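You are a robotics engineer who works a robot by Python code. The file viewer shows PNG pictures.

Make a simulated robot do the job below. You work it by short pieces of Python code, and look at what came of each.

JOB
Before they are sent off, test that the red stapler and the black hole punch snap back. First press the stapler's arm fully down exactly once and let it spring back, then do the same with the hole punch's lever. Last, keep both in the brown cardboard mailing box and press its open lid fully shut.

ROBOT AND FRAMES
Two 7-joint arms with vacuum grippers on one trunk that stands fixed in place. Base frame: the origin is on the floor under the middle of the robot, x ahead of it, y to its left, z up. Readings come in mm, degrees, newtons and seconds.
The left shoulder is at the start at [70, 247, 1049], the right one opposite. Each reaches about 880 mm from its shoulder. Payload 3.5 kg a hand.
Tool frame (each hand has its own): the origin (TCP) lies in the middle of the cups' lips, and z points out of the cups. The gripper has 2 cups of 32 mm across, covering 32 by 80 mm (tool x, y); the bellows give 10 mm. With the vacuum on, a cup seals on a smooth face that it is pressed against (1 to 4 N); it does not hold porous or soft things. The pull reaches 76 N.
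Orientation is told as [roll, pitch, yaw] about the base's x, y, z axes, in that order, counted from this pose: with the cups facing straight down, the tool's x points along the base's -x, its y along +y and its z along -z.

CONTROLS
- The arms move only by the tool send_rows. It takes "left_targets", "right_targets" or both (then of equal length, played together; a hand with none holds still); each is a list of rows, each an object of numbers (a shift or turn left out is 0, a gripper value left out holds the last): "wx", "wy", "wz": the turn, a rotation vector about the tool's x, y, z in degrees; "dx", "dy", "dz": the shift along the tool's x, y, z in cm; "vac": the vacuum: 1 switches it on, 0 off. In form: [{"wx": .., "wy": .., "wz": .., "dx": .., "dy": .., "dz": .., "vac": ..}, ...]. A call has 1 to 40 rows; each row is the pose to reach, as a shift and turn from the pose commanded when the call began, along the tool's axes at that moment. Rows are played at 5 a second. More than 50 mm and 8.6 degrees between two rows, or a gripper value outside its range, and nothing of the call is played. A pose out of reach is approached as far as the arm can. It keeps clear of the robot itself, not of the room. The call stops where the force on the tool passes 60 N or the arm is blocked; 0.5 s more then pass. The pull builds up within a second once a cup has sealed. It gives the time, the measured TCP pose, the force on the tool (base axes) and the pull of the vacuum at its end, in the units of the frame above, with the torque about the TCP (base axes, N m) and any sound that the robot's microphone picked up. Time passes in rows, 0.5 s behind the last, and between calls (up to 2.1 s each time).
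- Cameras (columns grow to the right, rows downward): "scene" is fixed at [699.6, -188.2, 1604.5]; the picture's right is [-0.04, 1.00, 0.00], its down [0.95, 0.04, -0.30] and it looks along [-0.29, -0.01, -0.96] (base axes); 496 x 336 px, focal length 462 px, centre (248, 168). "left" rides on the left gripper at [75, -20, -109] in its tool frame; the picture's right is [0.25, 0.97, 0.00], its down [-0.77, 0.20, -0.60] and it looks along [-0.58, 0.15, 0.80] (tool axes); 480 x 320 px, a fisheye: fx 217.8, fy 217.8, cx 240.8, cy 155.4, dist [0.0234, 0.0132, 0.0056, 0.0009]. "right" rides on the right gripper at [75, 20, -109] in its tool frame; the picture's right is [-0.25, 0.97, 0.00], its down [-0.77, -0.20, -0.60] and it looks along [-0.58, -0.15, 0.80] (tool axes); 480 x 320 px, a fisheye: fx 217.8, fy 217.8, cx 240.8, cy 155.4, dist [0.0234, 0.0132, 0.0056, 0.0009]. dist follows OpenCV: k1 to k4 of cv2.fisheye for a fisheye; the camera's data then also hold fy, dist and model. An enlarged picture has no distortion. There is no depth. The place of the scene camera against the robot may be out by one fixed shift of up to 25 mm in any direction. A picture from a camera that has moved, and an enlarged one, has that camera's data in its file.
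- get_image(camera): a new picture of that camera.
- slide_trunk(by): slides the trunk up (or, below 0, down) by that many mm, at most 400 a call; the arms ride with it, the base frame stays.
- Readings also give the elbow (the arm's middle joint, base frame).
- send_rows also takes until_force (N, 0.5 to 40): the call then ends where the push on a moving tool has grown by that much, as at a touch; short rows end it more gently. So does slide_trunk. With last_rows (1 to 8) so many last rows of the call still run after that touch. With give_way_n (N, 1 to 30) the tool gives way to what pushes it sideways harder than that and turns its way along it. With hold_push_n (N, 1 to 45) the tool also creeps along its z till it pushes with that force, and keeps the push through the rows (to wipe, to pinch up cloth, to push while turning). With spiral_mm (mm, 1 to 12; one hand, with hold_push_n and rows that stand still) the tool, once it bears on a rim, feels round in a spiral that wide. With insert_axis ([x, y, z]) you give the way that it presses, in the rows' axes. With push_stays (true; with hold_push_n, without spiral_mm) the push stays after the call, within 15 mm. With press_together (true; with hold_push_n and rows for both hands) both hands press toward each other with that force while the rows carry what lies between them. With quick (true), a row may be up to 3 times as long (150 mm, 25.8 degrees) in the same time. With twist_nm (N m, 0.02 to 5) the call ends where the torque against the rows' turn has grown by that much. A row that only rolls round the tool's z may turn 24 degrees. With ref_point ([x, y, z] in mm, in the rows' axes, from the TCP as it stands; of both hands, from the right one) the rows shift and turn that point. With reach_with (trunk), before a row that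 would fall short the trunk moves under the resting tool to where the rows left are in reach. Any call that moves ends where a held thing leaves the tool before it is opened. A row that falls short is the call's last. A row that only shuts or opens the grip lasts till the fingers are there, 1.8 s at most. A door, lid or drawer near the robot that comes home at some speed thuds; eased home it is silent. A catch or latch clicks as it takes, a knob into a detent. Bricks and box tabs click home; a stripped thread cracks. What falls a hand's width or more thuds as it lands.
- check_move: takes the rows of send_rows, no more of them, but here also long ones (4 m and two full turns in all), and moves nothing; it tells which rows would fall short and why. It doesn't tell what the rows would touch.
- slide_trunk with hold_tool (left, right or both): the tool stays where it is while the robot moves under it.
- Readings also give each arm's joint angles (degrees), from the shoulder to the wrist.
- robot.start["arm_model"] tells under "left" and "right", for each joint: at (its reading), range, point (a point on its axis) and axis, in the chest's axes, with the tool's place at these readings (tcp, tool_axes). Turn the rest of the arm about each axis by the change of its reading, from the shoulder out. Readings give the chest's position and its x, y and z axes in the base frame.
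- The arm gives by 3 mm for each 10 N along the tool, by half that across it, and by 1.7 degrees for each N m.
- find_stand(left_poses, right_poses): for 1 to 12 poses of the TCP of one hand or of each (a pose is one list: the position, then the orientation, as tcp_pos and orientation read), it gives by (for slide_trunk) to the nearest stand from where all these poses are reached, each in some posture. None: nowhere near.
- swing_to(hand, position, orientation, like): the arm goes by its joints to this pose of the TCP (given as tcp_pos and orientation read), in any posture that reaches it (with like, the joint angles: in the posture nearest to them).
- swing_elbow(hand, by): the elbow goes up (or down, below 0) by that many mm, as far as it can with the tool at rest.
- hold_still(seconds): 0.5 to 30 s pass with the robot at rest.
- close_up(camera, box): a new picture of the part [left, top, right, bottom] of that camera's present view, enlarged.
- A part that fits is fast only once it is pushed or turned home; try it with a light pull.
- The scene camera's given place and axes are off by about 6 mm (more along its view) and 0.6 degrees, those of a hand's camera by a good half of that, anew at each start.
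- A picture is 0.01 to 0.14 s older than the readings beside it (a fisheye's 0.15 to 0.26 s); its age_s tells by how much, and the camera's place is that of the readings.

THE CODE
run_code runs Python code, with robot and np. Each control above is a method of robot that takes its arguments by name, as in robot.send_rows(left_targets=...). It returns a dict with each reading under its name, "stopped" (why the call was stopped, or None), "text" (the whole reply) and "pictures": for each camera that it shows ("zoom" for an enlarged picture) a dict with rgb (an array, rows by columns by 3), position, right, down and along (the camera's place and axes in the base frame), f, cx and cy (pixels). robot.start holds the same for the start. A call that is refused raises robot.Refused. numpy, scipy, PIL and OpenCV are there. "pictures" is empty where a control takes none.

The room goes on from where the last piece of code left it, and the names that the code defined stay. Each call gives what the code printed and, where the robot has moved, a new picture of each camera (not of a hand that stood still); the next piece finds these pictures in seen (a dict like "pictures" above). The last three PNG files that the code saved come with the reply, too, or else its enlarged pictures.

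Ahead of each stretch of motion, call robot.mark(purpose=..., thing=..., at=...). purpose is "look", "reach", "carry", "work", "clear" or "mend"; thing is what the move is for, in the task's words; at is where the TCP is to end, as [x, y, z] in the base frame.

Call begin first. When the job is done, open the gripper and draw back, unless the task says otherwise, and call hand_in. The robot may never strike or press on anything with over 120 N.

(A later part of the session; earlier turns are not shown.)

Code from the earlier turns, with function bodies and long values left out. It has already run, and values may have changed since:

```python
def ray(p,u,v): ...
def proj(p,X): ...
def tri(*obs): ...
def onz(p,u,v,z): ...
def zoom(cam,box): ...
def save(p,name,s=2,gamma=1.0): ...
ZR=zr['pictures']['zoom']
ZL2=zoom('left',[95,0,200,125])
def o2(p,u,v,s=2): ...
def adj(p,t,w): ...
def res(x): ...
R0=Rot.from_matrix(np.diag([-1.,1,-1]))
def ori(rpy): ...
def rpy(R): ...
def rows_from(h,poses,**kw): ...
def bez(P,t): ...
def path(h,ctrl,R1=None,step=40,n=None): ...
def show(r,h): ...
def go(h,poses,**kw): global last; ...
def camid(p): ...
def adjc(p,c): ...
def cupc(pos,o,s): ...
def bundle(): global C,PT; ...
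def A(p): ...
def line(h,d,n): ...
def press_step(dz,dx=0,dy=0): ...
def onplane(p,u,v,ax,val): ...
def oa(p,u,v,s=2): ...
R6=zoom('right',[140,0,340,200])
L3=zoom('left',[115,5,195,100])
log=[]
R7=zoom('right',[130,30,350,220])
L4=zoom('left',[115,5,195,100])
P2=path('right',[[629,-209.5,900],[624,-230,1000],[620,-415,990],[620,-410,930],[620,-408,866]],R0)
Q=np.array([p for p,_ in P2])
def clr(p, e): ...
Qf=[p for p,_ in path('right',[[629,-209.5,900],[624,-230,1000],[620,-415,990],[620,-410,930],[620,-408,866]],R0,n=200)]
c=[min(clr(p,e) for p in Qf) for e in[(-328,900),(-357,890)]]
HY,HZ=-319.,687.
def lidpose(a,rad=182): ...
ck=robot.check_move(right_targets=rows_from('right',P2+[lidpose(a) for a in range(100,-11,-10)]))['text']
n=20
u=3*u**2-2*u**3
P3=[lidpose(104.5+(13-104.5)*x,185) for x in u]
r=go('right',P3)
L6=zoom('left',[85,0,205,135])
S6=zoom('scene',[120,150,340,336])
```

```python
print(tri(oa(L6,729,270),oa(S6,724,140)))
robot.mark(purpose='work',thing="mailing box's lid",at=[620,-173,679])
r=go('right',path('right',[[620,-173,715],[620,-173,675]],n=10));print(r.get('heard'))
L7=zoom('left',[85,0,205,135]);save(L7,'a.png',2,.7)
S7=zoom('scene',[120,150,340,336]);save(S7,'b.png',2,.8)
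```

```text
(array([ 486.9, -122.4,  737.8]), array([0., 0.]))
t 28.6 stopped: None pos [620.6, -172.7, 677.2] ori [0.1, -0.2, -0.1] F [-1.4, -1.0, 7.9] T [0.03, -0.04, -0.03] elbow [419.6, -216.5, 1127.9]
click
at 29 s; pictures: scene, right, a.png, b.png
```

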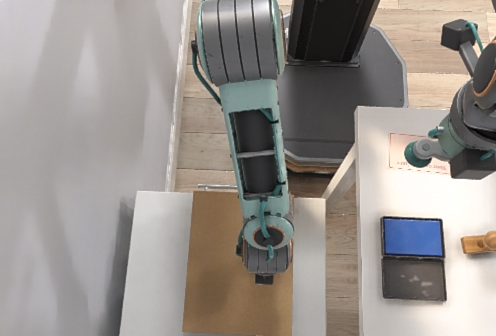

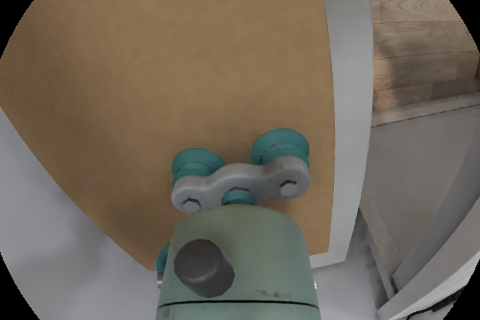

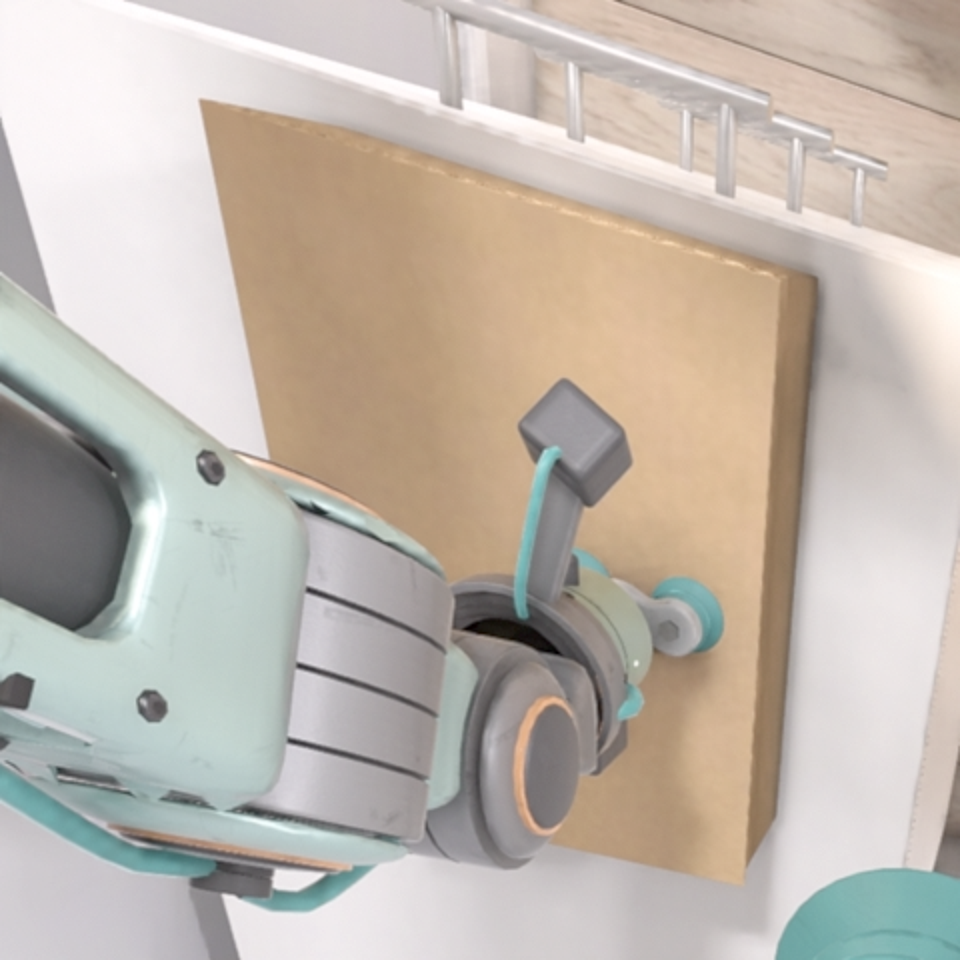

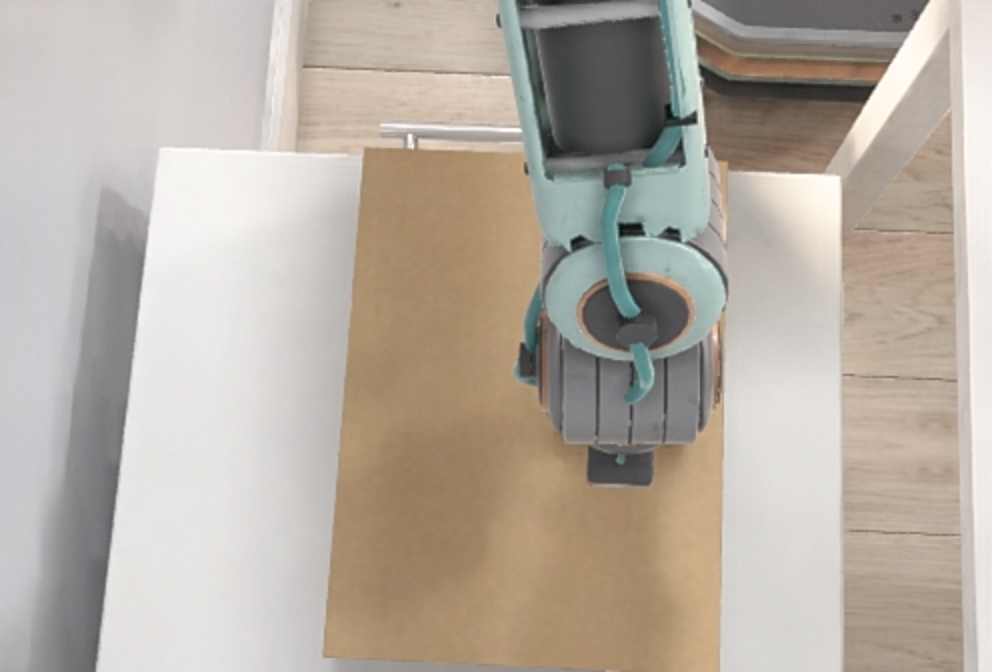

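```python
robot.mark(purpose='clear',thing='mailing box',at=[490,-210,860])
r=go('right',path('right',[[620,-173,790],[490,-210,860]],n=10));print(r.get('heard'),r['right_pull'])
L8=zoom('left',[85,0,205,135]);save(L8,'a.png',2,.7)
R8=zoom('right',[120,40,360,200]);save(R8,'b.png',2,.8)
```

```text
t 31.0 stopped: None pos [491.6, -210.9, 859.8] ori [0.1, -0.2, -0.1] F [0.3, 0.7, -0.1] T [0.0, -0.01, 0.0] elbow [302.0, -259.0, 1324.9]
None 0.0
at 31 s; pictures: scene, right, a.png, b.png
```

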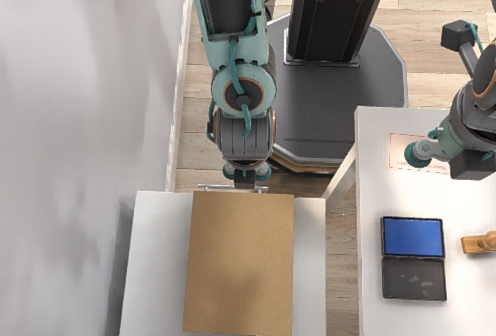

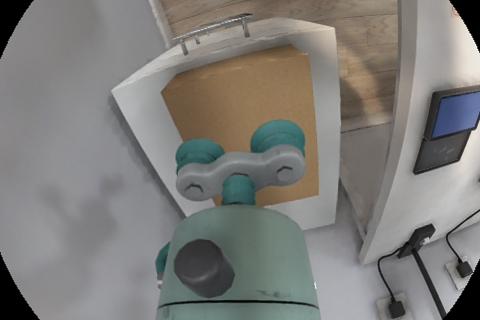

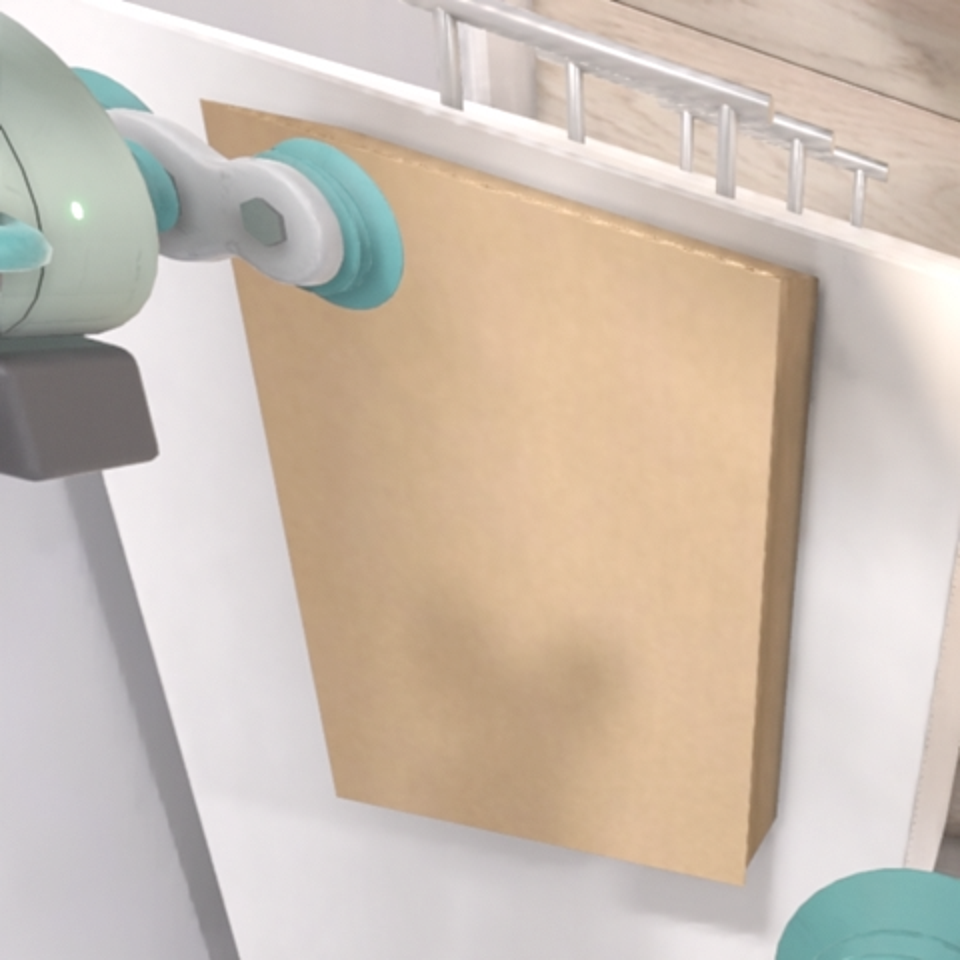

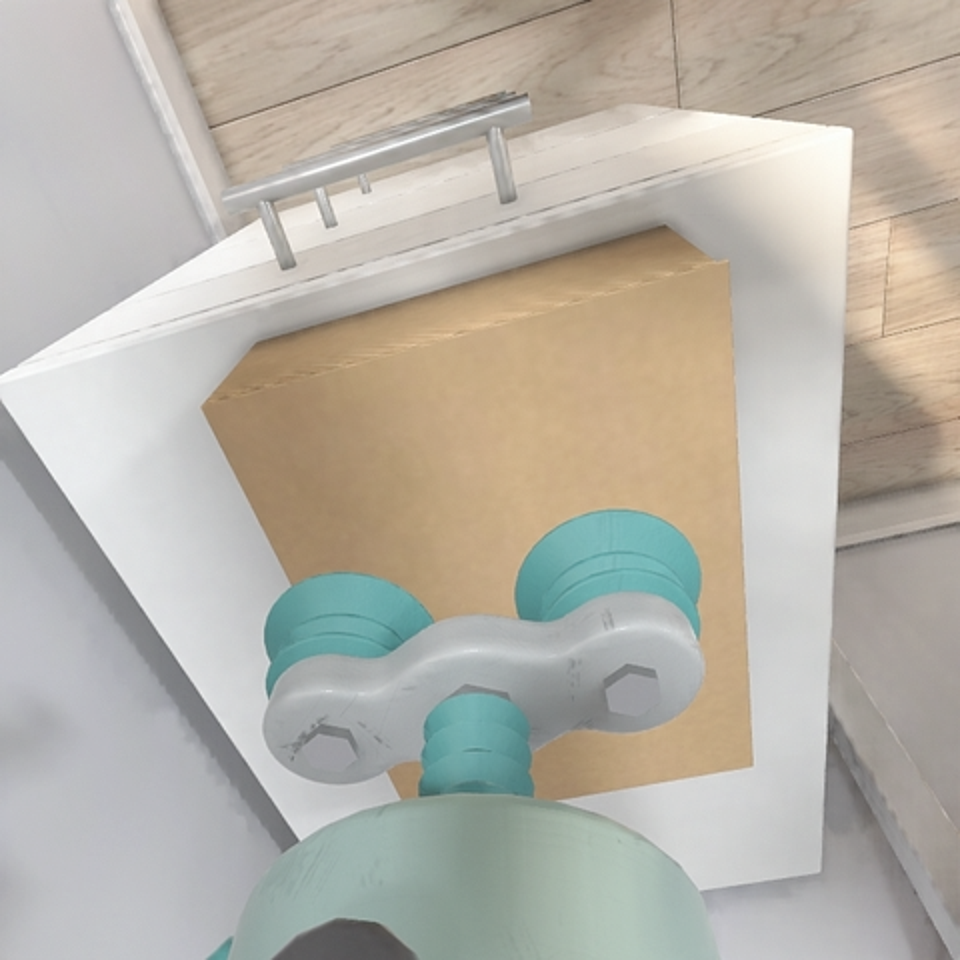

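Request:
hand_in()

```text
Handed in.
```

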